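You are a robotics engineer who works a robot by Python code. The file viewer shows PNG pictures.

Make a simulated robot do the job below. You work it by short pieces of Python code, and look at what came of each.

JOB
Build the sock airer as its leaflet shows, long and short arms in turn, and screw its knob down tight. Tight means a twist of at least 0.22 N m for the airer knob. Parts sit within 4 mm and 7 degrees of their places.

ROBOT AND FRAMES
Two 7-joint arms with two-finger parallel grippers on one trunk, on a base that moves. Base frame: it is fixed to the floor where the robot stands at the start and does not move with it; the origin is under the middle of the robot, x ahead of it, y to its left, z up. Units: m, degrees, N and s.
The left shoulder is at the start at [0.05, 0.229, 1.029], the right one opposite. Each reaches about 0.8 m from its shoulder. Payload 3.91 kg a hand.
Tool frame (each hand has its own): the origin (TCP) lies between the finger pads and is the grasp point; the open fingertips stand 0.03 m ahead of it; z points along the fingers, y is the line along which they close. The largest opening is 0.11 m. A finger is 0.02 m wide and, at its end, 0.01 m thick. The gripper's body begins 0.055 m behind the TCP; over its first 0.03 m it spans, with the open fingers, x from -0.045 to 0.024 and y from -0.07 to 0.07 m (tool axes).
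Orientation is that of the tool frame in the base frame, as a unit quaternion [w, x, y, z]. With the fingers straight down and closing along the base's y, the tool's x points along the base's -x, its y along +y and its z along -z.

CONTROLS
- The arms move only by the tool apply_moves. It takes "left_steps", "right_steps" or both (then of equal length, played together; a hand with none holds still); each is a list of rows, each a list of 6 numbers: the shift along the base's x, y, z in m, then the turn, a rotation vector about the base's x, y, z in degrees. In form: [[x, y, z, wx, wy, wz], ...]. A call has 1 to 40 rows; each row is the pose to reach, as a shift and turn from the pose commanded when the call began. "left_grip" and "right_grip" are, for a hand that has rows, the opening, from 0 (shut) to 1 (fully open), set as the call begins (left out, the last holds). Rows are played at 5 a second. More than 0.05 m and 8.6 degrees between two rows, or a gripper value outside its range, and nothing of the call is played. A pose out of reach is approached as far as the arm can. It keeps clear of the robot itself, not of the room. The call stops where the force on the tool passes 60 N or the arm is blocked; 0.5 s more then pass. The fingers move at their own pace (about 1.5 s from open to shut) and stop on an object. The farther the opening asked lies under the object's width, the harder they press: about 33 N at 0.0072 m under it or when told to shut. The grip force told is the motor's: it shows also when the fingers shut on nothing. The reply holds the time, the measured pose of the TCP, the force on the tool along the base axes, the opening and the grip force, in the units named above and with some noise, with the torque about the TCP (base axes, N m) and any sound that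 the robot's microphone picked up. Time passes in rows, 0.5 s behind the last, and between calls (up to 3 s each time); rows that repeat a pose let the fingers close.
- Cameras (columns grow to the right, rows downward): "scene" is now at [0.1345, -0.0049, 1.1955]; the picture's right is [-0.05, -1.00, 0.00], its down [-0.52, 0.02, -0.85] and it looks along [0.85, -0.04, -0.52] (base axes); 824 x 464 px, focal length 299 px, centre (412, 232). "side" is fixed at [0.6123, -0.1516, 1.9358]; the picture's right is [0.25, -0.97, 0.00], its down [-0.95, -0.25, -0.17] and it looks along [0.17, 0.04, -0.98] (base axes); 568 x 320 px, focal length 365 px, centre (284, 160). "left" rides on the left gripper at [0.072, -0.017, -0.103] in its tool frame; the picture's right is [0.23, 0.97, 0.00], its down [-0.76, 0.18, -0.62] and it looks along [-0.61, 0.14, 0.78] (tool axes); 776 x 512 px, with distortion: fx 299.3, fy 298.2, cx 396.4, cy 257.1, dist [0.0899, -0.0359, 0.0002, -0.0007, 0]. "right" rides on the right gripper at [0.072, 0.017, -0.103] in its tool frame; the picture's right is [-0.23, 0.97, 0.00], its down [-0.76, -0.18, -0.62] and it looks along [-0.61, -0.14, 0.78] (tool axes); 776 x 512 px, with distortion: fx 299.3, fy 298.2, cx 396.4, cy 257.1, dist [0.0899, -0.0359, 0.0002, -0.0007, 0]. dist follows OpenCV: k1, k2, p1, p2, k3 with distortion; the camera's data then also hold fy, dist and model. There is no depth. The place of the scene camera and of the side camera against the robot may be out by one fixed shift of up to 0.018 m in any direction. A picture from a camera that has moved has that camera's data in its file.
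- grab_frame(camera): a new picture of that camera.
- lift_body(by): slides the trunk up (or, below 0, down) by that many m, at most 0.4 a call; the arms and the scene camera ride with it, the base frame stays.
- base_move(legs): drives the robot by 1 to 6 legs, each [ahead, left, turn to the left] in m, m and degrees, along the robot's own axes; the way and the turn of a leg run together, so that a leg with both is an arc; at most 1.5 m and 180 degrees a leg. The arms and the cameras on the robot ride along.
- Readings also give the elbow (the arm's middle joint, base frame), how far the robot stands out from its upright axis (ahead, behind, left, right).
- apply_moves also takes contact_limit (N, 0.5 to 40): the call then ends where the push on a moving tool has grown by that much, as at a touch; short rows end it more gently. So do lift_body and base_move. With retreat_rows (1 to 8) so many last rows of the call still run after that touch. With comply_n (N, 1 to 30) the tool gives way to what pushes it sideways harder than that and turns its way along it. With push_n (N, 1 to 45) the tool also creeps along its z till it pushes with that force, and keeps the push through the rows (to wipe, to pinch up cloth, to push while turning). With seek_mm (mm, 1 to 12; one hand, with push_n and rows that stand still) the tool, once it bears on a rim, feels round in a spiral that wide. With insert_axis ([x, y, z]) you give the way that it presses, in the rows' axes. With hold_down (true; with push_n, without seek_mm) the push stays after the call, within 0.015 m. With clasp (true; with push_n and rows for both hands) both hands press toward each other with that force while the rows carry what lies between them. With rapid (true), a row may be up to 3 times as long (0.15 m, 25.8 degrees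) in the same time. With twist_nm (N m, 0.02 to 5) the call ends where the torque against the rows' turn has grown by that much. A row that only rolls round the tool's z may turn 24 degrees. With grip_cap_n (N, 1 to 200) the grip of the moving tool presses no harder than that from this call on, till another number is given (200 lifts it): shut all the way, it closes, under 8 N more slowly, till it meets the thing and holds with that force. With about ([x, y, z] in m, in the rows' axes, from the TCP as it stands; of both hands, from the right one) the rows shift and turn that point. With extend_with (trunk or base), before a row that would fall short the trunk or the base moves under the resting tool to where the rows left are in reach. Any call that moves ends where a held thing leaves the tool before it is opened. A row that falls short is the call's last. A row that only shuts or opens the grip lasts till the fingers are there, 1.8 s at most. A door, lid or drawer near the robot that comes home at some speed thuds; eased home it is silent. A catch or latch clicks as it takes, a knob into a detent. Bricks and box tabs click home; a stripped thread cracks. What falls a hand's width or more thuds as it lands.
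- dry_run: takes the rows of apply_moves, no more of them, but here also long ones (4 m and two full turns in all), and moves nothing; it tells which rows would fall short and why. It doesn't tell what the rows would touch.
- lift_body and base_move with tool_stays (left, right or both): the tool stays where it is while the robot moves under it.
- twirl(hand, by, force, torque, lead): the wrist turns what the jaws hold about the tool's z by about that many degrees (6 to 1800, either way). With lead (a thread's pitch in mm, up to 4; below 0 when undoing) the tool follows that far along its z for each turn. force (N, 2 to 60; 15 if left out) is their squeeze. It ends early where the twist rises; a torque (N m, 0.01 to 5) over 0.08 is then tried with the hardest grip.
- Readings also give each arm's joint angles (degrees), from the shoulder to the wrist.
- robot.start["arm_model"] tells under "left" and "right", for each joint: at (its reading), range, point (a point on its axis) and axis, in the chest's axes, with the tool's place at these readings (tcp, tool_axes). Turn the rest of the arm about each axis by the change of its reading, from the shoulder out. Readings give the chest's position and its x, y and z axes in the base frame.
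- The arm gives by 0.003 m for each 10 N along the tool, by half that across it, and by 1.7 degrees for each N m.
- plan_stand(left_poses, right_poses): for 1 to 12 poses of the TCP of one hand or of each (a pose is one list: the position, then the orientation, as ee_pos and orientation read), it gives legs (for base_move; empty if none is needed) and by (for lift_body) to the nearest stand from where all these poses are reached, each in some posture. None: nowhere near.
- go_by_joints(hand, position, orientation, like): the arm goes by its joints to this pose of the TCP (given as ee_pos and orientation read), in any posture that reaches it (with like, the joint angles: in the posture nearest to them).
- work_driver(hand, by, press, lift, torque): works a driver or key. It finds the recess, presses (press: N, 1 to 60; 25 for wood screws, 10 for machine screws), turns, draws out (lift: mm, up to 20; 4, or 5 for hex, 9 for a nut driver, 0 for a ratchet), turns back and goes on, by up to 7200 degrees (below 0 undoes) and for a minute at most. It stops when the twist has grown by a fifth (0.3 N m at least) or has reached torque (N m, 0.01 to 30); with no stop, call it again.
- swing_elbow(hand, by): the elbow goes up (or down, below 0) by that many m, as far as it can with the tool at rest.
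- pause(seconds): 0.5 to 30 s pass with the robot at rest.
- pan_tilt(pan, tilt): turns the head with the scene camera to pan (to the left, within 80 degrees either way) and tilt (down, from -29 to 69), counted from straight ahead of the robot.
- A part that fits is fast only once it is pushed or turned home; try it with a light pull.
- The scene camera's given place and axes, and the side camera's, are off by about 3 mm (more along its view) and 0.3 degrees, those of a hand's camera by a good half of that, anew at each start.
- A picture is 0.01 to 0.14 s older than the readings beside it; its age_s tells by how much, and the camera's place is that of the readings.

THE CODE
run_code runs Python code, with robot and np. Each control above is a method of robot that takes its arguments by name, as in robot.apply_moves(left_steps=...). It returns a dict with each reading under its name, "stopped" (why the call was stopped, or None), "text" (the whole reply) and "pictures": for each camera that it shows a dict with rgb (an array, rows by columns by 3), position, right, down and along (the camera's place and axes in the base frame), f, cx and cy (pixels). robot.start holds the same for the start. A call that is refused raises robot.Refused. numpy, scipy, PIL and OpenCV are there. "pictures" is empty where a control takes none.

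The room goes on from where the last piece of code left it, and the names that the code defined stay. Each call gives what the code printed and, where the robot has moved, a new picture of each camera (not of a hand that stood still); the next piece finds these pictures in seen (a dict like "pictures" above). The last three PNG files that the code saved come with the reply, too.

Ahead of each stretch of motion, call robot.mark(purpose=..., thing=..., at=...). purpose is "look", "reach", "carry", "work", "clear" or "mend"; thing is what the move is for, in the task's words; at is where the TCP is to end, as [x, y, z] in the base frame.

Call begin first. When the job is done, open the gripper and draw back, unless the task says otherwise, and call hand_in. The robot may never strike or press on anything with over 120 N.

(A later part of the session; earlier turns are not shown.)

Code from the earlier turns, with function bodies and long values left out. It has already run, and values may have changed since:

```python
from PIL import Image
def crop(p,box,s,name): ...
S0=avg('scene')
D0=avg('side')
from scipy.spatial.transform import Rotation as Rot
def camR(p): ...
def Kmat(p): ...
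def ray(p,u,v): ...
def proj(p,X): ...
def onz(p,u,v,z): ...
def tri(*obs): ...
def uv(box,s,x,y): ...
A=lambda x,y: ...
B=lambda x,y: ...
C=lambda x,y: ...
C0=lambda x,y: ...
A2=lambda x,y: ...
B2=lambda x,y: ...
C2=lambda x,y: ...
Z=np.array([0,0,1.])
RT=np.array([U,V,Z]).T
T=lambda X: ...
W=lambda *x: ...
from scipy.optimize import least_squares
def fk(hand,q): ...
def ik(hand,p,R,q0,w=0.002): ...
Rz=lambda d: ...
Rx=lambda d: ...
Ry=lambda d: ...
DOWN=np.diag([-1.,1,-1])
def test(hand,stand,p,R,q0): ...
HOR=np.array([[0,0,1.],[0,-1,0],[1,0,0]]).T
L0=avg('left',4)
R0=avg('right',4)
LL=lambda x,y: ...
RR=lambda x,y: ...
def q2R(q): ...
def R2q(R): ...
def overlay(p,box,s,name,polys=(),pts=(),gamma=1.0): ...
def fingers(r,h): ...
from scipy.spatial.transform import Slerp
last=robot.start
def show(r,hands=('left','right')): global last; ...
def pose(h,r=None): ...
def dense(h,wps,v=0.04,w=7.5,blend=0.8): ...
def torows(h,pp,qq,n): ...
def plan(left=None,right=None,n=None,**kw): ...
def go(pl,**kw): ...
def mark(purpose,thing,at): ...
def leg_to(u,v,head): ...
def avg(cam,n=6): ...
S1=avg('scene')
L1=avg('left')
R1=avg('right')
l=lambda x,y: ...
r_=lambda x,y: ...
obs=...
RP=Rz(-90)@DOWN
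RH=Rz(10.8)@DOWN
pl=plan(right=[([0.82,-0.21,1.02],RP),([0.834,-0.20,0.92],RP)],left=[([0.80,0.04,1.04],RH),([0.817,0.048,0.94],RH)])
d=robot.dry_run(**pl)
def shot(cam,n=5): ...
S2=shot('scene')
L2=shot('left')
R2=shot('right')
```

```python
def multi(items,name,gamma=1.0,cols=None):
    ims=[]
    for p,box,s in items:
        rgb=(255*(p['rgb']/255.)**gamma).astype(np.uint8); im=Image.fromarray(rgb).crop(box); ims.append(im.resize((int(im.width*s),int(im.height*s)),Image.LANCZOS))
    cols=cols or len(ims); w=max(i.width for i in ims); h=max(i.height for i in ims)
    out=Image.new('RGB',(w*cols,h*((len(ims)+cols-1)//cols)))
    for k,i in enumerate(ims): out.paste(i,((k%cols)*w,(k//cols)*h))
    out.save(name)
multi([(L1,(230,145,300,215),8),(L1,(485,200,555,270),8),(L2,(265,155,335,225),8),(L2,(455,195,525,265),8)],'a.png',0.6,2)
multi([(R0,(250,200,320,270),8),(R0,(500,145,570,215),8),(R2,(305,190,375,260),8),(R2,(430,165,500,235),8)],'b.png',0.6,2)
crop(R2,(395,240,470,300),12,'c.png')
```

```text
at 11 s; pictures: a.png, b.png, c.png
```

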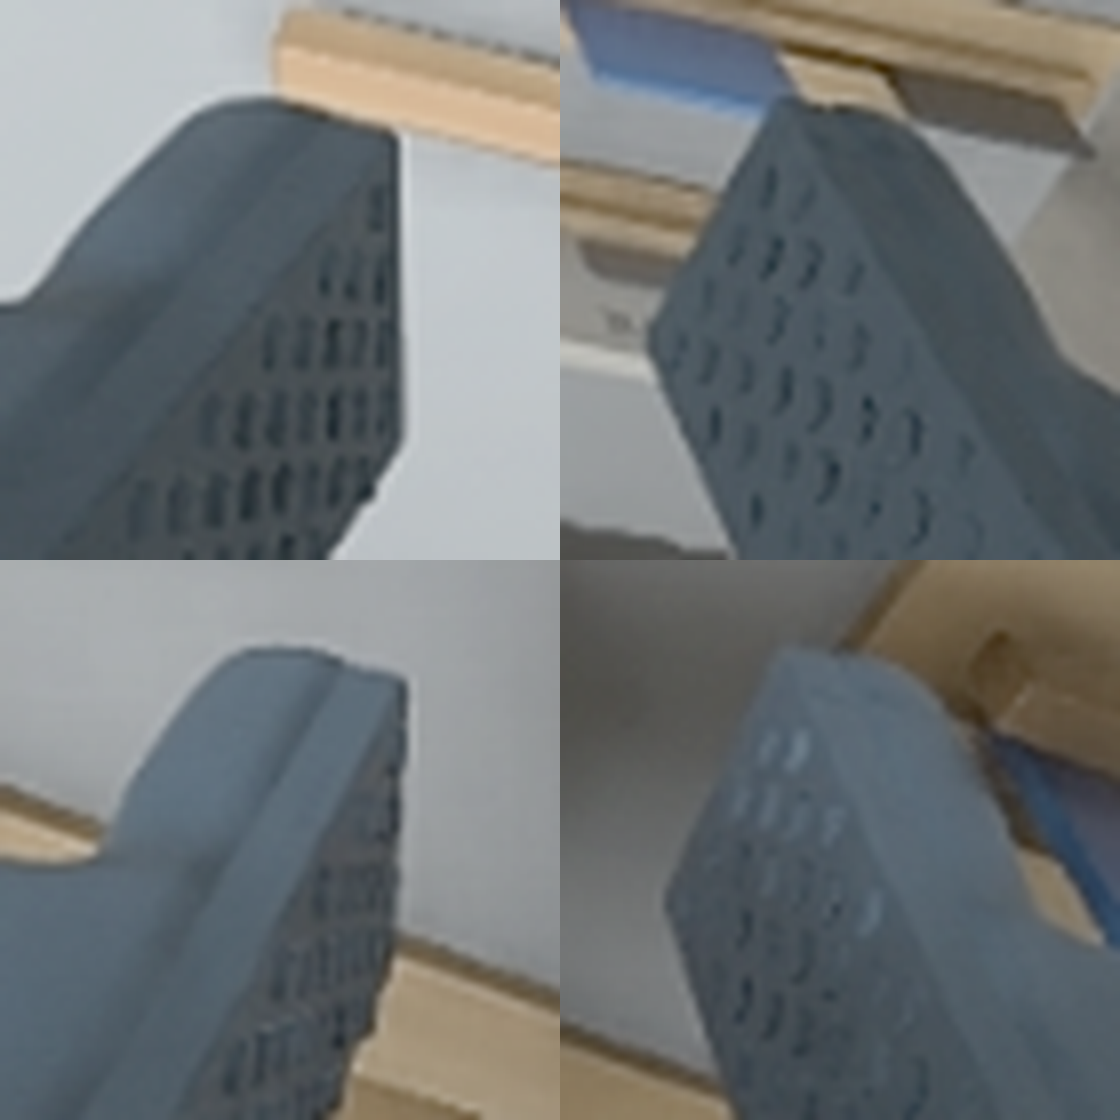

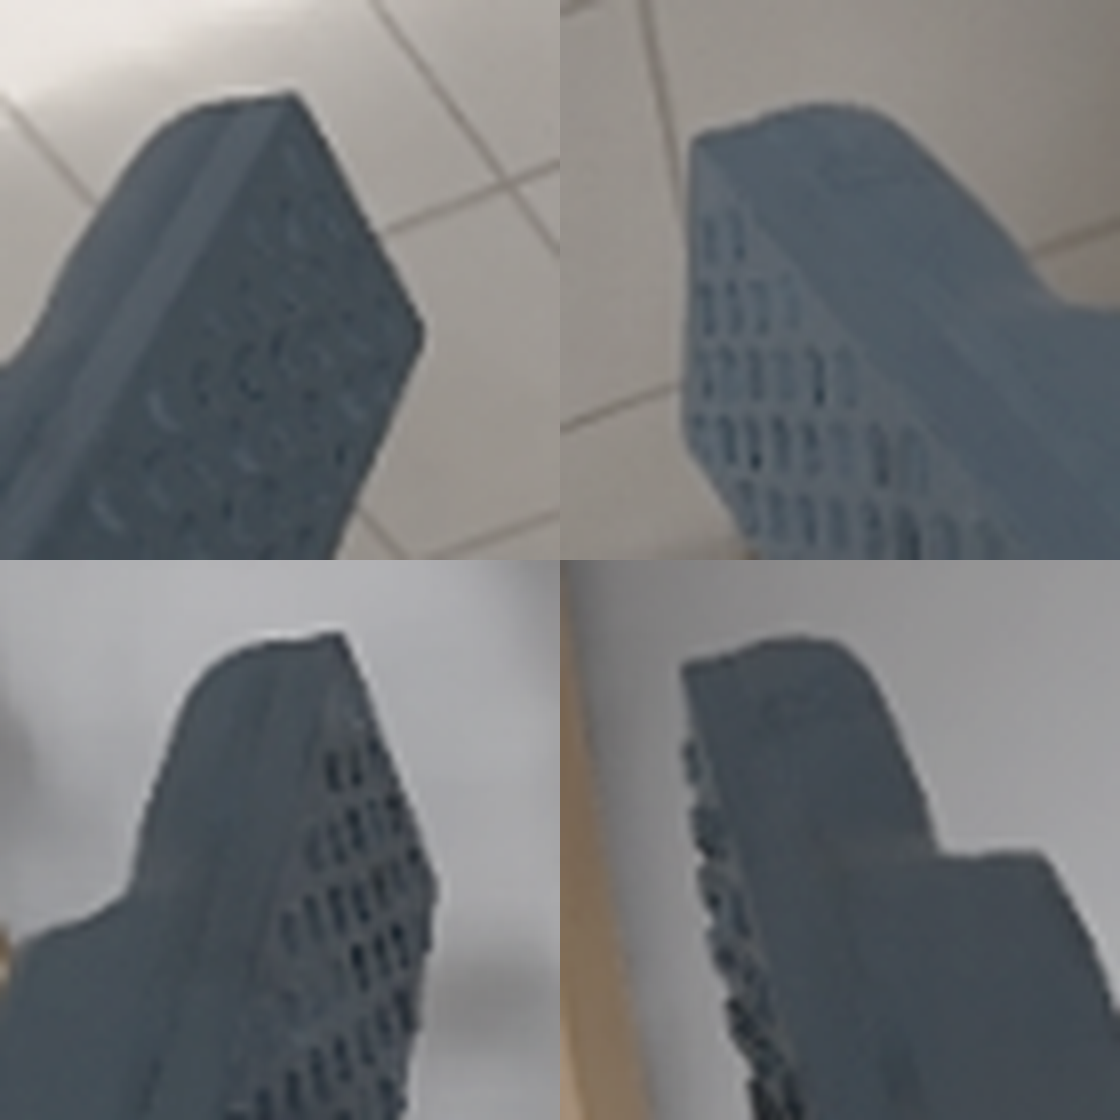

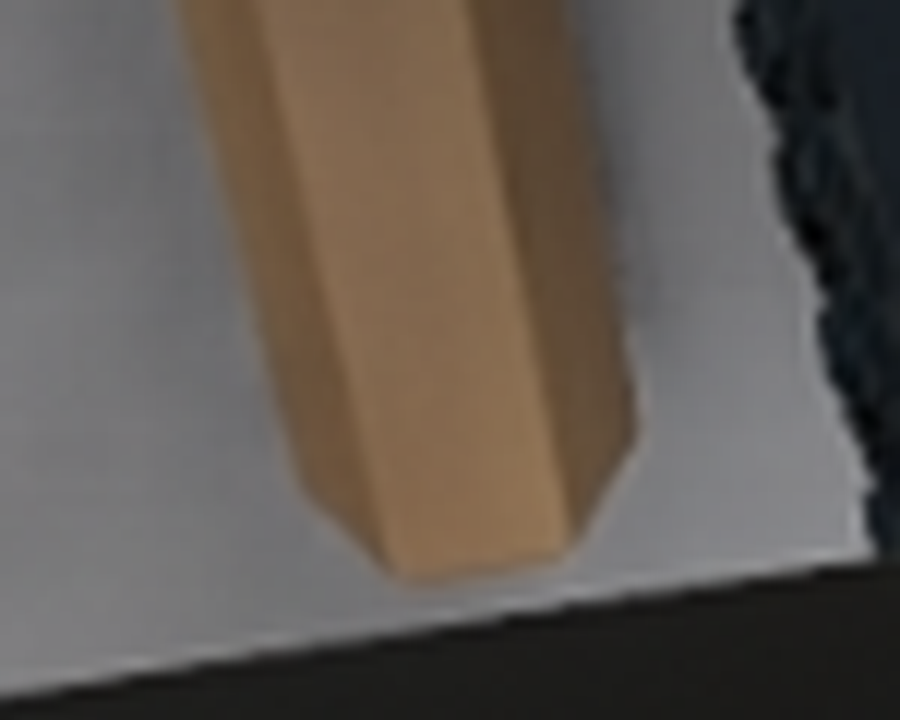

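```python
def nomR(s):
    a=np.array([-0.6062,s*0.141,0.7828]);a/=np.linalg.norm(a); r=np.cross(a,[0,0,1.]); r/=np.linalg.norm(r); return np.array([r,np.cross(a,r),a]).T
NOM={'left':(np.array([0.0724,-0.0169,-0.1027]),nomR(1)),'right':(np.array([0.0724,0.0169,-0.1027]),nomR(-1))}
print(NOM['left'][1].T)
PAR={}   # name:[value,prior,sd]
def par(n,v,sd):
    v=np.atleast_1d(np.array(v,float)); PAR[n]=[v.copy(),v.copy(),np.ones_like(v)*sd]
def G(): return {k:(v[0] if len(v[0])>1 else v[0][0]) for k,v in PAR.items()}
dR=lambda w:Rot.from_rotvec(np.radians(w)).as_matrix()
for h in ('left','right'): par('m_'+h,[0]*6,np.array([.002]*3+[.25]*3))
for c in ('scene','side'): par('m_'+c,[0]*6,np.array([.003,.003,.005]+[.3]*3))
par('shift',[0,0,0],0.012)
VIEWS={}
def view(name,p,cam,r=None):
    p['cam']=cam;p['name']=name;VIEWS[name]=p
    p['Pg']=T(p['position']);p['Rg']=RT.T@camR(p)
    if cam in NOM:
        Rt=p['Rg']@NOM[cam][1].T; pt=p['Pg']-Rt@NOM[cam][0]
        if r is not None:
            p2,R2_=pose(cam,r); pt=(pt+p2)/2; Rt=Rot.from_matrix([Rt,R2_]).mean().as_matrix()
        p['tool']=(pt,Rt); par('v_'+name,[0]*6,np.array([.0006]*3+[.1]*3))
    else:
        par('v_'+name,[0]*6,np.array([.0008]*3+[.1]*3))
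def toolpose(p,g):
    d=g['v_'+p['name']]; return p['tool'][0]+d[:3],dR(d[3:])@p['tool'][1]
def mount(h,g):
    m=g['m_'+h]; return NOM[h][0]+m[:3],dR(m[3:])@NOM[h][1]
def cam(p,g=None,intool=False):
    g=g or G(); c=p['cam']
    if c in NOM:
        mp,mR=mount(c,g)
        if intool: P_,R_=mp,mR
        else: pt,Rt=toolpose(p,g); P_,R_=pt+Rt@mp,Rt@mR
    else:
        m=g['m_'+c]; d=g['v_'+p['name']]; P_=p['Pg']+p['Rg']@m[:3]+g['shift']+d[:3]; R_=dR(d[3:])@p['Rg']@dR(m[3:])
    q=dict(p); q.update(position=P_,right=R_[:,0],down=R_[:,1],along=R_[:,2],R=R_); return q
def camR(p):
    if 'R' in p: return p['R']
    M=np.array([p['right'],p['down'],p['along']]).T
    U_,_,Vt=np.linalg.svd(M); return U_@Vt
OBS=[] # (view,u,v,func,sd,intool,tag)
def ob(o,f,sd=0.4,intool=False,tag=''): OBS.append((o[0],o[1],o[2],f,sd,intool,tag))
def resid(g,obs):
    cs={};out=[]
    for p,u,v,f,sd,it,tag in obs:
        k=(p['name'],it)
        if k not in cs: cs[k]=cam(p,g,it)
        X=np.atleast_2d(f(g)); x=proj(cs[k],X)
        if len(X)==1: out.append((x[0]-[u,v])/sd)
        else:
            o,d=ray(cs[k],u,v); n=np.cross(X[0]-o,X[1]-o); out.append(np.array([n@d/np.linalg.norm(n)*p['f']/sd]))
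    return out
def solve(keys=None,obs=None,verbose=True):
    keys=keys or list(PAR); obs=obs or OBS
    x0=np.concatenate([(PAR[k][0]-PAR[k][1])/PAR[k][2] for k in keys])
    def setx(x):
        i=0
        for k in keys: n=len(PAR[k][0]); PAR[k][0]=PAR[k][1]+x[i:i+n]*PAR[k][2]; i+=n
    def f(x): setx(x); return np.concatenate(resid(G(),obs)+[x])
    s=least_squares(f,x0,loss='soft_l1',f_scale=2.0,max_nfev=25,diff_step=None); setx(s.x)
    sdv=np.sqrt(np.diag(np.linalg.inv(s.jac.T@s.jac))); i=0; SD={}
    for k in keys: n=len(PAR[k][0]); SD[k]=sdv[i:i+n]*PAR[k][2]; i+=n
    rs=resid(G(),obs)
    print('rms',np.sqrt(np.mean(np.concatenate(rs)**2)).round(2),[(o[0]['name'],o[6],(r*o[4]).round(1)) for o,r in zip(obs,rs) if np.abs(r).max()>3])
    if verbose:
        for k in keys:
            if verbose==2 or not(k.startswith('v_') or k.startswith('p_')): print(k,PAR[k][0],'+-',SD[k])
    return SD
r1={'left_ee_pos':[0.6482,0.0298,1.3280],'left_orientation':[0.001,-0.101,0.995,0.001],'right_ee_pos':[0.7179,-0.2298,1.3131],'right_orientation':[0.001,-0.101,0.995,0.0]}
for n,p,c,r in [('S0',S0,'scene',None),('D0',D0,'side',None),('L0',L0,'left',robot.start),('R0',R0,'right',robot.start),('S1',S1,'scene',None),('L1',L1,'left',r1),('R1',R1,'right',r1),('S2',S2,'scene',None),('L2',L2,'left',last),('R2',R2,'right',last)]: view(n,p,c,r)
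par('pad',[0.011,0.0,0.03],np.array([.001,.0008,.0005]))
def fing(o,sx,sy,w): ob(o,lambda g:np.array([sx*g['pad'][0],sy*(w/2+g['pad'][1]),g['pad'][2]]),0.4,True,'finger')
def pk(p,box,s,off=(0,0)): return lambda x,y:(p,*uv(box,s,x-off[0],y-off[1]))
f=pk(L1,(230,145),8); fing(f(402,134),1,-1,.11); fing(f(406,440),-1,-1,.11)
f=pk(L1,(485,200),8,(560,0)); fing(f(778,95),1,1,.11); fing(f(645,340),-1,1,.11)
f=pk(L2,(265,155),8,(0,560)); fing(f(408,680),1,-1,.0791); fing(f(395,975),-1,-1,.0791)
f=pk(L2,(455,195),8,(560,560)); fing(f(782,647),1,1,.0791); fing(f(663,900),-1,1,.0791)
f=pk(R0,(250,200),8); fing(f(296,90),1,-1,.11); fing(f(428,333),-1,-1,.11)
f=pk(R0,(500,145),8,(560,0)); fing(f(690,137),1,1,.11); fing(f(682,437),-1,1,.11)
f=pk(R2,(305,190),8,(0,560)); fing(f(341,630),1,-1,.0461); fing(f(440,885),-1,-1,.0461)
f=pk(R2,(430,165),8,(560,560)); fing(f(680,664),1,1,.0461)
par('zt',0.822,0.01); par('hub',[0.817,0.048,11],np.array([.01,.01,5])); par('hubdim',[0.032,0.032,0.0095,0.019,0.0045],0.003) # R,h,bore R,hole r,half
E=lambda a:np.array([np.cos(np.radians(a)),np.sin(np.radians(a)),0])
def hubloc(g,kind,k=0,a=0,b=0):  # origin: top centre; vertices at 60k
    R,h,rb,rh,hh=g['hubdim']
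    if kind=='c': return np.zeros(3)
    if kind=='top': return R*E(60*k)
    if kind=='bot': return R*E(60*k)-h*Z
    if kind=='bore': return rb*E(60*k)
    if kind=='borebot': return rb*E(60*k)-h*Z
    if kind=='hole': return (rh+a*hh)*E(60*k+30)+b*hh*E(60*k+120)
def hub0(*a): return lambda g:np.array([g['hub'][0],g['hub'][1],g['zt']+g['hubdim'][1]])+Rz(g['hub'][2])@hubloc(g,*a)
def auto(pick,ptsl,cands,sd=0.4,intool=False,tag='',center=True):
    g=G(); os_=[pick(*q) for q in ptsl]; c=cam(os_[0][0],g,intool); X=proj(c,[f(g) for f in cands]); Y=np.array([o[1:] for o in os_])
    off=np.zeros(2) if center is False else (Y.mean(0)-X.mean(0) if center is True else center)
    for o,y in zip(os_,Y):
        i=np.argmin(np.linalg.norm(X+off-y,axis=1)); ob(o,cands[i],sd,intool,tag)
    return off
f=pk(L2,(335,90),8)
off=auto(f,[(594,197),(892,494),(777,863),(428,967),(137,740),(188,347)],[hub0('top',k) for k in range(6)],0.3,tag='hubtop')
auto(f,[(579,103),(217,240),(846,378)],[hub0('bot',k) for k in range(6)],0.4,tag='hubbot',center=off)
auto(f,[(526,509),(613,594),(583,698),(477,733),(391,659),(412,548)],[hub0('bore',k) for k in range(6)],0.4,tag='bore')
HOLES=[(k,a,b) for k in range(6) for a in(-1,1) for b in(-1,1)]
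auto(f,[(349,347),(459,309),(497,437),(395,474),(668,357),(748,436),(660,531),(580,457),(683,607),(797,628),(767,731),(656,711),(602,764),(634,862),(537,890),(503,793),(352,712),(428,779),(355,857),(279,793),(218,511),(337,535),(322,641),(206,618)],[hub0('hole',*x) for x in HOLES],0.3,tag='hole')
for o in (l(1267,661),r_(1268,401),A(256,367),C(146,180)): ob(o,hub0('c'),0.4,tag='hubc')
# pole: shoulder centre u,v, yaw ; dims R, r, Lmain, Ltop(to chamfer), Ltop total, stud
par('pole',[0.835,-0.067,0],np.array([.01,.01,3])); par('poledim',[0.0125,0.009,0.238,0.035,0.039,0.054],0.004)
def pole0(rk,k,s): 
    def f(g):
        d=g['poledim']; r={'R':d[0],'r':d[1],'0':0}[rk]; ss=[{'b':-d[2],'s':0,'c':d[3],'t':d[4],'e':d[5]}[x] for x in s]
        return np.array([np.array([g['pole'][0],g['pole'][1],g['zt']+d[0]*.866])+Rz(g['pole'][2])@np.array([r*np.cos(k*np.pi/3),x,r*np.sin(k*np.pi/3)]) for x in ss])
    return f
f=pk(L2,(160,60),7)
for q,a in [((372,178),('R',3,'s')),((312,277),('R',2,'s')),((309,426),('R',1,'s')),((360,459),('R',0,'s')),((381,220),('r',3,'s')),((332,290),('r',2,'s')),((329,400),('r',1,'s')),((808,408),('r',3,'c')),((776,479),('r',2,'c')),((766,582),('r',1,'c'))]: ob(f(*q),pole0(*a),0.4,tag='pole')
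for o in (f(997,585),l(1155,650),r_(1097,459),C(328,157)): ob(o,pole0('0',0,'e'),0.8,tag='stud')
f=pk(R2,(395,240),12)
for q,a in [((300,490),('R',3,'b')),((395,577),('R',2,'b')),((570,548),('R',1,'b')),((644,432),('R',0,'b'))]: ob(f(*q),pole0(*a),0.6,tag='poleb')
f=pk(R2,(0,0),2.6)
for q,k in [((908,2),3),((939,2),2),((1014,2),1),((1047,2),0)]: ob(f(*q),pole0('R',k,'bs'),0.5,tag='poleline')
ob(C(1088,203),pole0('0',0,'b'),1.0,tag='poleb')
for n,(a,b) in obs.items():
    if n in('hub','stud'): continue
    par('p_'+n,T(tri(*a)[0]),0.02)
    for o in a+b: ob(o,(lambda n:lambda g:g['p_'+n])(n),0.5,tag=n)
ob(f(37,434),lambda g:g['p_a0root'],0.8,tag='a0root'); ob(f(700,271),lambda g:g['p_a0tip'],0.6,tag='a0tip')
import time;t0=time.time();solve(verbose=2);print(time.time()-t0)
```

```text
[[ 0.2265  0.974  -0.    ]
 [-0.7624  0.1773 -0.6223]
 [-0.6062  0.141   0.7827]]
rms 0.78 []
m_left [-0.0015 -0.0004  0.0008 -0.0719 -0.1115  0.0057] +- [0.0004 0.0003 0.0007 0.1016 0.1199 0.0749]
m_right [-0.0006 -0.0019 -0.0014 -0.062   0.0294 -0.0997] +- [0.0004 0.0003 0.0007 0.1052 0.1395 0.0832]
m_scene [-0.0004  0.0015 -0.001  -0.1318 -0.0841 -0.1298] +- [0.0027 0.0029 0.0039 0.2513 0.1994 0.205 ]
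m_side [ 0.0004 -0.0004 -0.0006  0.0463  0.0346 -0.0209] +- [0.0028 0.0028 0.0038 0.2149 0.2005 0.1639]
shift [-0.0108  0.0047 -0.0147] +- [0.0039 0.0034 0.0038]
v_S0 [-0.0001  0.     -0.0001 -0.0037  0.0156  0.0153] +- [0.0008 0.0008 0.0008 0.0973 0.0986 0.0971]
v_D0 [ 0.     -0.      0.     -0.0038 -0.0054  0.0016] +- [0.0008 0.0008 0.0008 0.0969 0.0973 0.0961]
v_L0 [ 0.0002  0.      0.0002 -0.0007 -0.0517  0.0153] +- [0.0006 0.0006 0.0006 0.0932 0.093  0.0928]
v_R0 [ 0. -0.  0.  0. -0.  0.] +- [0.0006 0.0006 0.0006 0.1    0.1    0.1   ]
v_S1 [ 0.  0. -0. -0.  0. -0.] +- [0.0008 0.0008 0.0008 0.1    0.1    0.1   ]
v_L1 [-0.0001 -0.0003  0.0001 -0.0274  0.0166  0.0098] +- [0.0006 0.0006 0.0006 0.0821 0.0835 0.0849]
v_R1 [-0.0001  0.0002  0.      0.0079  0.0314 -0.0431] +- [0.0006 0.0006 0.0006 0.0892 0.0938 0.0853]
v_S2 [ 0. -0. -0.  0.  0. -0.] +- [0.0008 0.0008 0.0008 0.1    0.1    0.1   ]
v_L2 [ 0.0002 -0.      0.0001  0.0219  0.0193 -0.0012] +- [0.0005 0.0005 0.0006 0.0938 0.095  0.0934]
v_R2 [-0.0002  0.     -0.0003 -0.0101 -0.0273  0.0464] +- [0.0005 0.0005 0.0006 0.099  0.0988 0.0914]
pad [0.0096 0.0009 0.03  ] +- [0.0001 0.0002 0.0005]
zt [0.8192] +- [0.0016]
hub [ 0.8201  0.0489 11.8655] +- [0.0006 0.0006 0.1496]
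hubdim [0.0325 0.0304 0.0095 0.0191 0.0046] +- [0.0002 0.0006 0.0001 0.0001 0.    ]
pole [ 0.8385 -0.0689  0.0849] +- [0.0006 0.0008 0.1316]
poledim [0.0125 0.0092 0.2376 0.0362 0.039  0.0548] +- [0.0001 0.0002 0.0012 0.0003 0.004  0.0007]
p_socket [ 0.7339 -0.4776  0.8741] +- [0.0011 0.0012 0.0023]
p_knob [ 0.8538 -0.4676  0.8421] +- [0.0016 0.0014 0.0027]
p_a0root [ 0.6336 -0.1451  0.8621] +- [0.0007 0.0005 0.001 ]
p_a5root [ 0.6336 -0.3393  0.862 ] +- [0.0009 0.0008 0.0019]
p_a0tip [ 0.784  -0.1448  0.8713] +- [0.0006 0.0005 0.0013]
p_a5tip [ 0.7445 -0.3397  0.8713] +- [0.001  0.0008 0.002 ]
p_boxBR [ 0.7552 -0.0536  0.8687] +- [0.0009 0.0008 0.0018]
p_rackFL [ 0.6485 -0.1274  0.8202] +- [0.001  0.0008 0.0017]
8.649703741073608
at 11 s; pictures: none, as the robot has not moved
```

```python
RH=Rz(11.87)@DOWN; RP=Rz(-89.92)@DOWN
mark('reach','airer pole and hub',[0.8385,-0.20,0.852])
go(plan(right=[([0.8386,-0.20,0.89],RP),([0.8386,-0.20,0.852],RP)],left=[([0.8201,0.0489,0.90],RH),([0.8201,0.0489,0.857],RH)],v=0.022))
ZR=[[0.]*6]
go(dict(left_steps=ZR,right_steps=ZR),left_grip=0,right_grip=0)
L3=shot('left');R3=shot('right');view('L3',L3,'left',last);view('R3',R3,'right',last)
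```

```text
t 12.6 stopped: None
  left T [0.8218 0.0476 0.8565] x [-0.979 -0.203 -0.002] z [ 0.002  0.    -1.   ] F [-0.5  0.1 -0.1] M [-0.01  0.02  0.  ] w 0.0791 0.0 q [77.8, 32.2, -104.8, 74.0, -94.6, 66.8, -124.9]
  right T [ 0.8403 -0.1999  0.851 ] x [-0.006  1.     0.   ] z [ 0.01   0.001 -1.   ] F [0.6 0.4 0. ] M [-0.01 -0.01  0.  ] w 0.0461 0.1 q [82.2, 5.3, -117.8, 56.1, -80.5, 61.8, -39.1]
   left joints allow a turn about the tool's z of : [40.0, -300.0]
   right joints allow a turn about the tool's z of : [220.0, -130.0]
t 13.8 stopped: None
  left T [0.8217 0.0477 0.8564] x [-0.978 -0.211 -0.002] z [ 0.002  0.    -1.   ] F [-0.4 -0.7 -1.1] M [-0.01  0.02  0.02] w 0.0552 33.1 q [77.8, 32.2, -104.8, 74.0, -94.6, 66.7, -124.5]
  right T [ 0.8403 -0.1998  0.851 ] x [-0.006  1.    -0.001] z [ 0.008 -0.001 -1.   ] F [-0.1 -0.1  0.9] M [-0.01  0.03  0.03] w 0.0242 32.8 q [82.2, 5.3, -117.8, 56.1, -80.5, 61.8, -39.1]
   left_mean force : [-0.04, 0.03, -0.06]
   right_mean force : [-0.25, 0.03, 0.14]
   left joints allow a turn about the tool's z of : [40.0, -300.0]
   right joints allow a turn about the tool's z of : [220.0, -130.0]
left cam in tool [ 0.074  -0.0175 -0.1029] [[0.2264, 0.974, 0.0011], [-0.7619, 0.1778, -0.6228], [-0.6068, 0.1402, 0.7824]]
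right cam in tool [ 0.0736  0.0168 -0.1025] [[-0.2274, 0.9738, 0.0015], [-0.7623, -0.1771, -0.6226], [-0.606, -0.1427, 0.7826]]
at 14 s; pictures: scene, right, left, side
```

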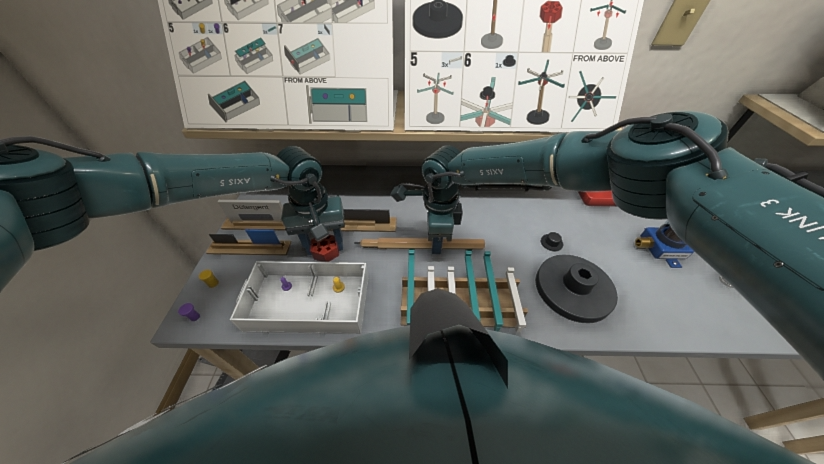

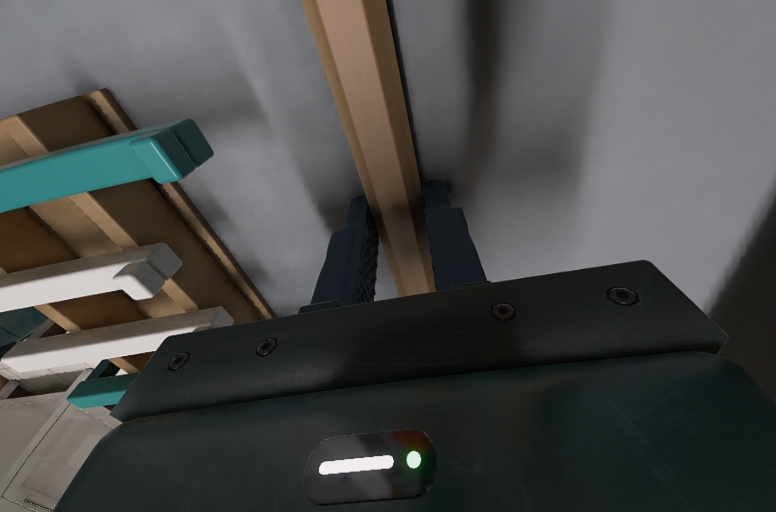

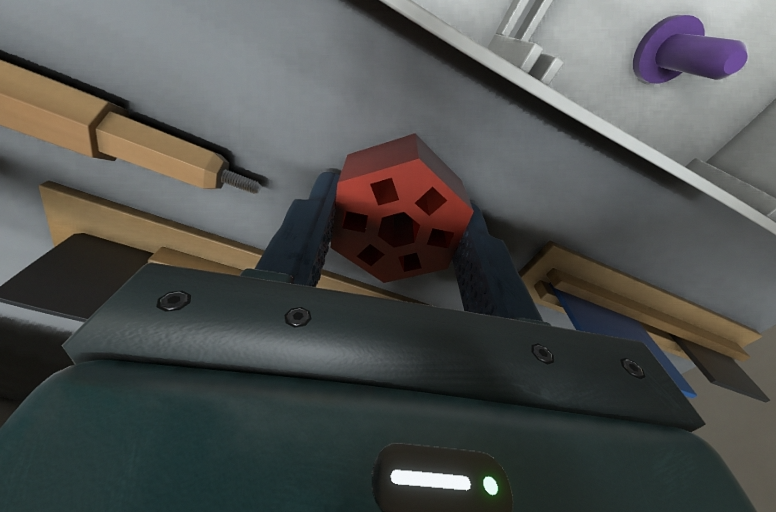

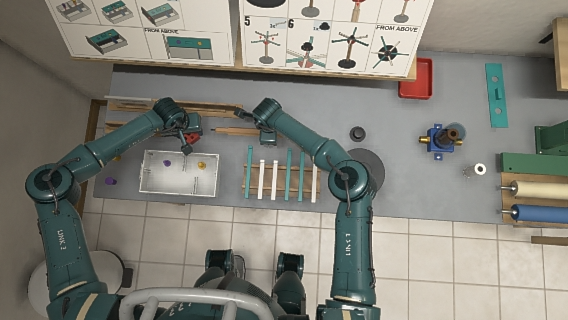

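```python
GRIP=last
print('legs',T(onz(S0,700,360,0.015)),T(onz(S0,732,372,0.015)))
RI=Rz(35.2)@HOR
def mid(Ra,Rb,t): return Slerp([0,1],Rot.from_matrix([Ra,Rb]))(t).as_matrix()
pc=np.array([0.69,-0.25,1.02])-0.021*RI[:,2]
pl=plan(right=[([0.838,-0.21,0.89],RP,0.025),([0.80,-0.25,1.0],mid(RP,RI,0.2)),(pc,RI)],left=[([0.82,0.052,0.91],RH,0.025),([0.79,0.085,1.05],RH,0.03),([0.70,0.10,1.20],Rz(5.2)@DOWN,0.022)])
def poses(h,rows):
    p0,R0_=pose(h); return [(p0+T(r[:3]),dR(T(r[3:]))@R0_) for r in rows]
for (p,R),(p2,_) in zip(poses('right',pl['right_steps']),poses('left',pl['left_steps'])):
    print(p.round(3),'tip',(p+R@[-0.11,0,0.021]).round(3),'stud',(p+R@[0.186,0,0.021]).round(3),'L',p2.round(3))
print(robot.dry_run(**pl)['text'])
crop(R3,(280,0,520,310),3.5,'a.png'); crop(L3,(320,120,490,295),6,'b.png'); crop(L3,(60,80,280,210),6,'c.png')
```

```text
legs [ 0.6524 -1.4744  0.015 ] [ 0.5751 -1.548   0.015 ]
[ 0.84  -0.2    0.853] tip [ 0.841 -0.31   0.832] stud [ 0.839 -0.014  0.832] L [0.822 0.048 0.858]
[ 0.84  -0.203  0.864] tip [ 0.84  -0.313  0.843] stud [ 0.839 -0.017  0.843] L [0.821 0.049 0.868]
[ 0.836 -0.21   0.886] tip [ 0.836 -0.319  0.863] stud [ 0.838 -0.023  0.868] L [0.82  0.05  0.889]
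[ 0.828 -0.22   0.917] tip [ 0.825 -0.328  0.888] stud [ 0.836 -0.033  0.91 ] L [0.818 0.054 0.913]
[ 0.817 -0.232  0.952] tip [ 0.81  -0.337  0.913] stud [ 0.833 -0.046  0.961] L [0.813 0.059 0.94 ]
[ 0.804 -0.244  0.982] tip [ 0.795 -0.344  0.934] stud [ 0.829 -0.06   1.011] L [0.808 0.066 0.967]
[ 0.793 -0.25   0.999] tip [ 0.781 -0.344  0.94 ] stud [ 0.824 -0.072  1.046] L [0.802 0.072 0.995]
[ 0.781 -0.252  1.003] tip [ 0.768 -0.339  0.934] stud [ 0.819 -0.081  1.071] L [0.796 0.078 1.022]
[ 0.77  -0.253  1.005] tip [ 0.756 -0.332  0.926] stud [ 0.812 -0.093  1.092] L [0.789 0.084 1.047]
[ 0.758 -0.254  1.007] tip [ 0.745 -0.323  0.92 ] stud [ 0.804 -0.106  1.112] L [0.779 0.087 1.068]
[ 0.747 -0.255  1.008] tip [ 0.735 -0.314  0.914] stud [ 0.794 -0.122  1.131] L [0.768 0.089 1.086]
[ 0.735 -0.256  1.01 ] tip [ 0.726 -0.305  0.91 ] stud [ 0.782 -0.139  1.149] L [0.758 0.09  1.104]
[ 0.723 -0.257  1.012] tip [ 0.717 -0.295  0.907] stud [ 0.768 -0.158  1.164] L [0.747 0.092 1.122]
[ 0.712 -0.258  1.014] tip [ 0.71  -0.284  0.905] stud [ 0.753 -0.178  1.178] L [0.736 0.094 1.14 ]
[ 0.7   -0.259  1.016] tip [ 0.703 -0.274  0.905] stud [ 0.736 -0.199  1.189] L [0.725 0.096 1.158]
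[ 0.689 -0.261  1.018] tip [ 0.697 -0.264  0.906] stud [ 0.718 -0.22   1.198] L [0.714 0.098 1.176]
[ 0.679 -0.262  1.019] tip [ 0.693 -0.255  0.908] stud [ 0.701 -0.239  1.204] L [0.705 0.099 1.191]
[ 0.674 -0.262  1.02 ] tip [ 0.69  -0.251  0.91 ] stud [ 0.692 -0.248  1.206] L [0.701 0.1   1.199]
[ 0.673 -0.262  1.02 ] tip [ 0.69 -0.25  0.91] stud [ 0.69  -0.25   1.206] L [0.7 0.1 1.2]
every row is in reach
at 14 s; pictures: scene, side, a.png, b.png, c.png
```

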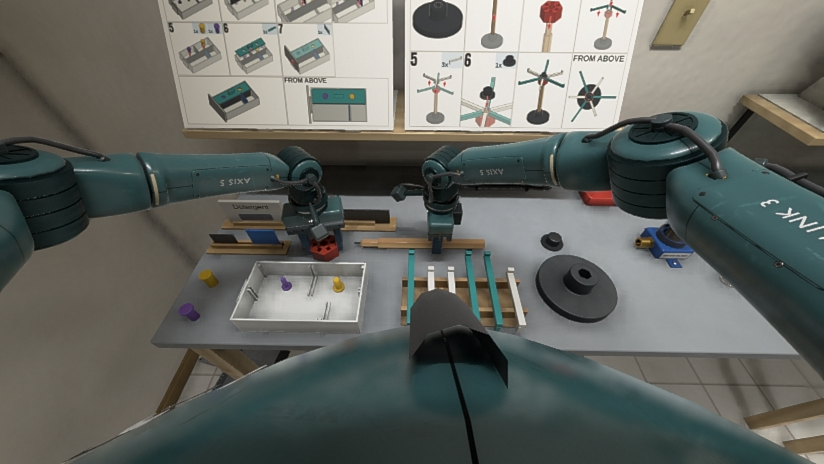

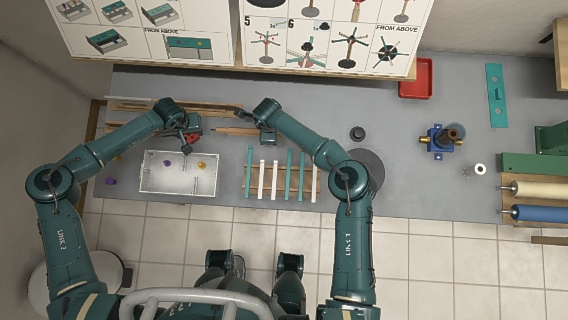

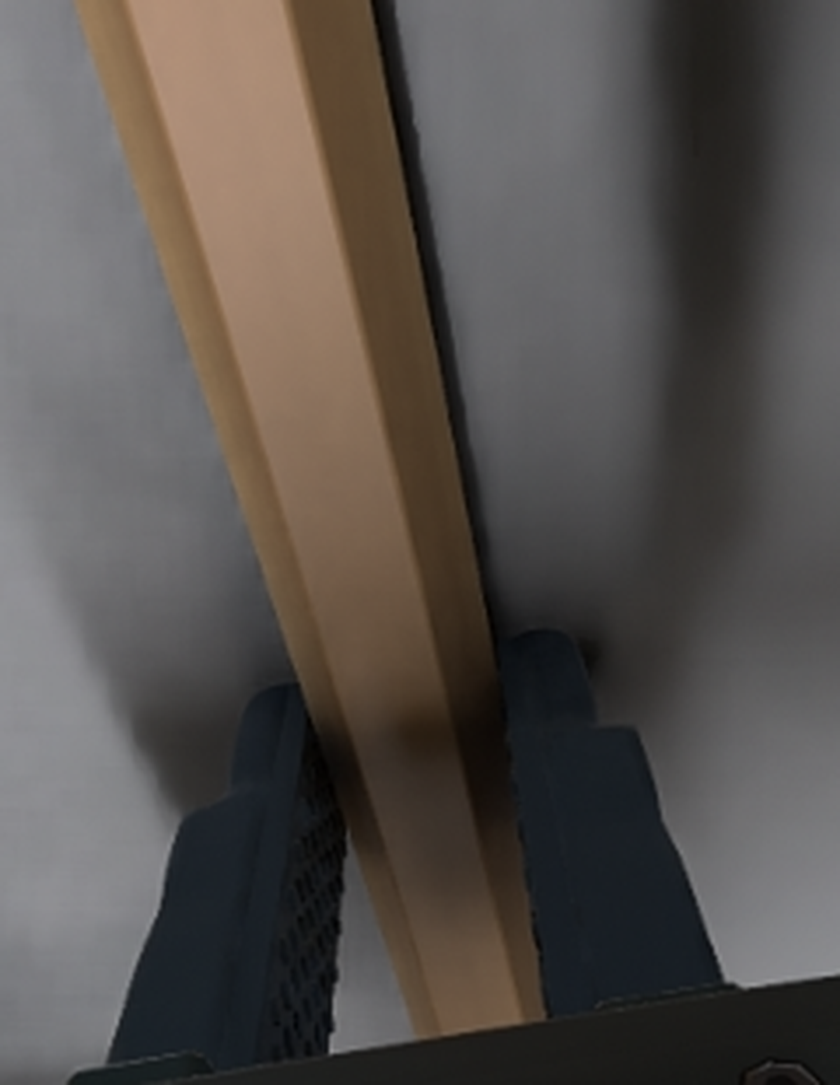

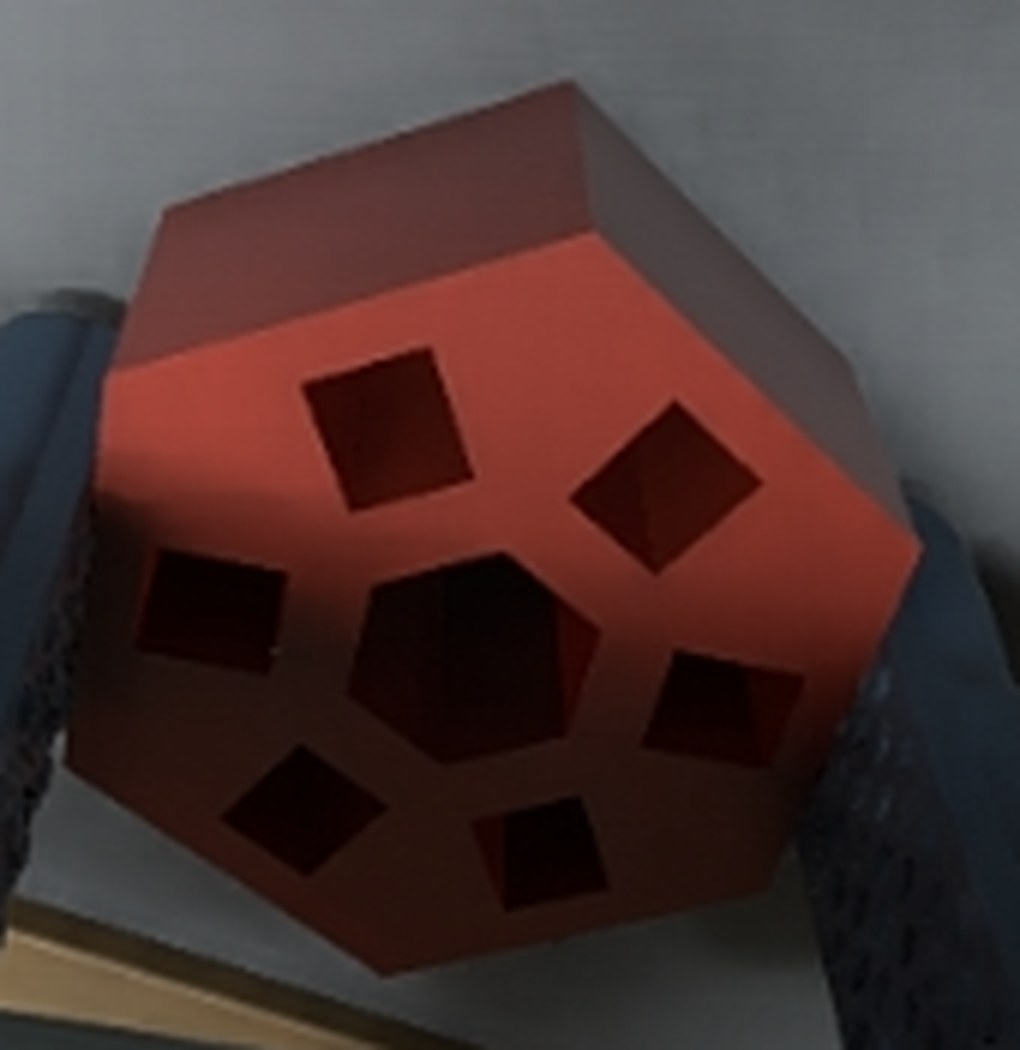

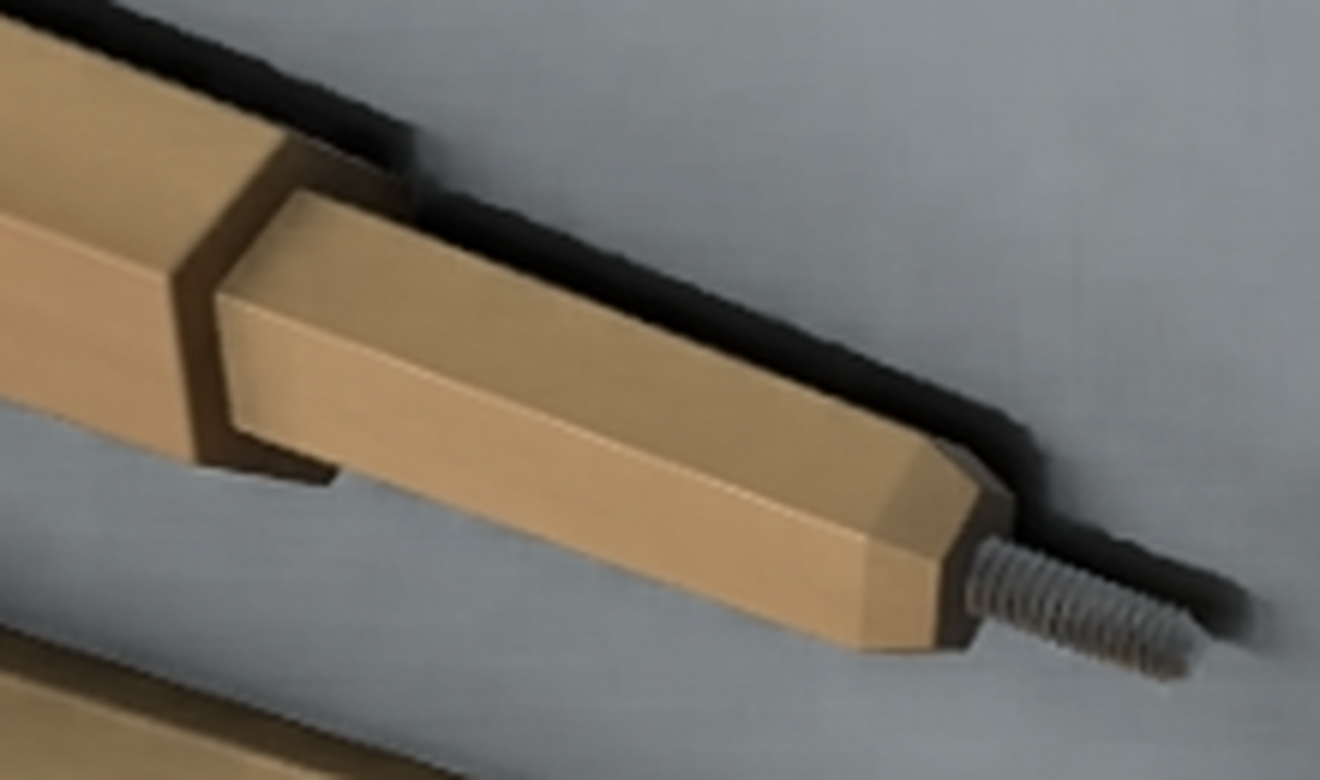

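```python
mark('carry','airer pole',np.array([0.734,-0.4776,0.945])-0.021*RI[:,2])
go(pl)
if last['stopped'] is None:
    print(T(last['right_elbow']),last['chest position'])
    lg=leg_to(0.30,-0.535,10.8); print(lg)
    show(robot.base_move(legs=[lg])); print(last['robot x, y, heading'],T(last['chest position']))
    L4=shot('left');R4=shot('right');S4=shot('scene');D4=shot('side')
    view('L4',L4,'left',last);view('R4',R4,'right',last);view('S4',S4,'scene');view('D4',D4,'side')
```

```text
t 15.4 stopped: stopped in row 6 (left hand): the held thing left the tool; the commanded pose is now the measured one
  left T [0.8085 0.0635 0.9554] x [-0.98  -0.199  0.   ] z [ 0.    -0.002 -1.   ] F [ 1.   0.4 -0.2] M [-0.03 -0.04  0.03] w 0.0059 0.1 q [87.5, 40.4, -101.5, 86.5, -91.1, 76.7, -122.8]
  right T [ 0.8102 -0.2387  0.9673] x [0.1   0.973 0.209] z [ 0.111  0.198 -0.974] F [ 1.1  0.8 -0.7] M [-0.05  0.03  0.01] w 0.0242 32.8 q [98.3, 26.9, -115.9, 89.8, -81.9, 54.9, -23.3]
   left joints allow a turn about the tool's z of : [50.0, -290.0]
   right joints allow a turn about the tool's z of : [210.0, -150.0]
   stopped in row 6 (left hand) : the held thing left the tool; the commanded pose is now the measured one
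at 15 s; pictures: scene, right, left, side
```

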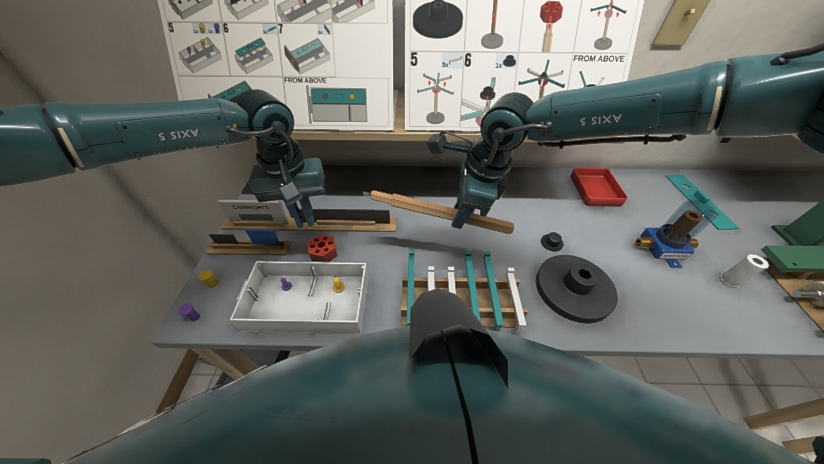

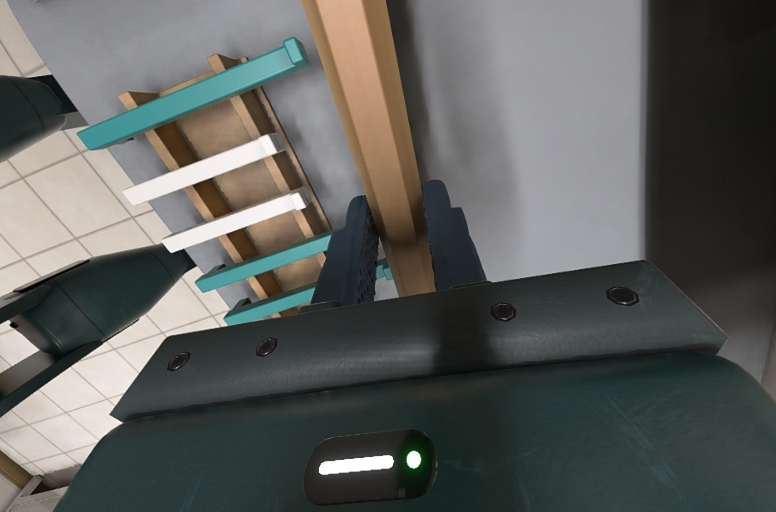

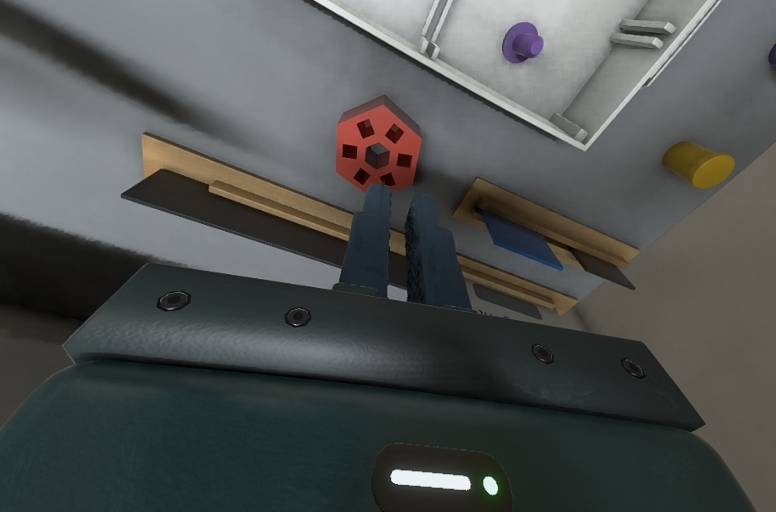

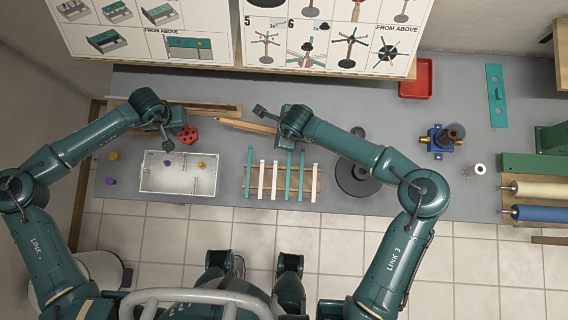

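```python
print(last['text'])
L4=shot('left'); view('L4',L4,'left',last); R4=shot('right'); view('R4',R4,'right',last)
crop(L4,(315,80,445,210),8,'a.png')
```

```text
time: 15.4
left_ee_pos: [0.7823, 0.2139, 0.9554]
left_orientation: [0.0, -0.193, 0.981, -0.001]
left_force: [0.9, 0.6, -0.2]
left_ft_torque: [-0.02, -0.04, 0.03]
left_width: 0.0059
left_gripper_force: 0.1
left_joint angles: [87.5, 40.4, -101.5, 86.5, -91.1, 76.7, -122.8]
left_elbow: [0.5285, 0.3649, 1.2154]
right_ee_pos: [0.8406, -0.0827, 0.9673]
right_orientation: [-0.047, 0.675, 0.729, 0.104]
right_force: [0.9, 1.0, -0.7]
right_ft_torque: [-0.05, 0.02, 0.01]
right_width: 0.0242
right_gripper_force: 32.8
right_joint angles: [98.3, 26.9, -115.9, 89.8, -81.9, 54.9, -23.3]
right_elbow: [0.7154, -0.3811, 1.2601]
left joints allow a turn about the tool's z of: [50.0, -290.0]
right joints allow a turn about the tool's z of: [210.0, -150.0]
trunk travel left (down, up): [-0.449, 0.054]
robot x, y, heading: [0.3181, -0.0991, 11.7]
stands out: [0.565, 0.295, 0.483, 0.425]
chest position: [0.3215, -0.1011, 1.2303]
chest axes: [[0.9798, 0.2, -0.0008], [-0.2, 0.9798, -0.0003], [0.0007, 0.0005, 1.0]]
head pan, tilt: [0.1, 47.9]
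stopped in row 6 (left hand): the held thing left the tool; the commanded pose is now the measured one
left cam in tool [ 0.0723 -0.0164 -0.1031] [[0.2281, 0.9736, 0.0005], [-0.7611, 0.1786, -0.6236], [-0.6072, 0.1418, 0.7818]]
right cam in tool [ 0.0745  0.018  -0.1019] [[-0.2274, 0.9738, 0.0], [-0.7612, -0.1778, -0.6237], [-0.6073, -0.1419, 0.7817]]
at 15 s; pictures: a.png
```

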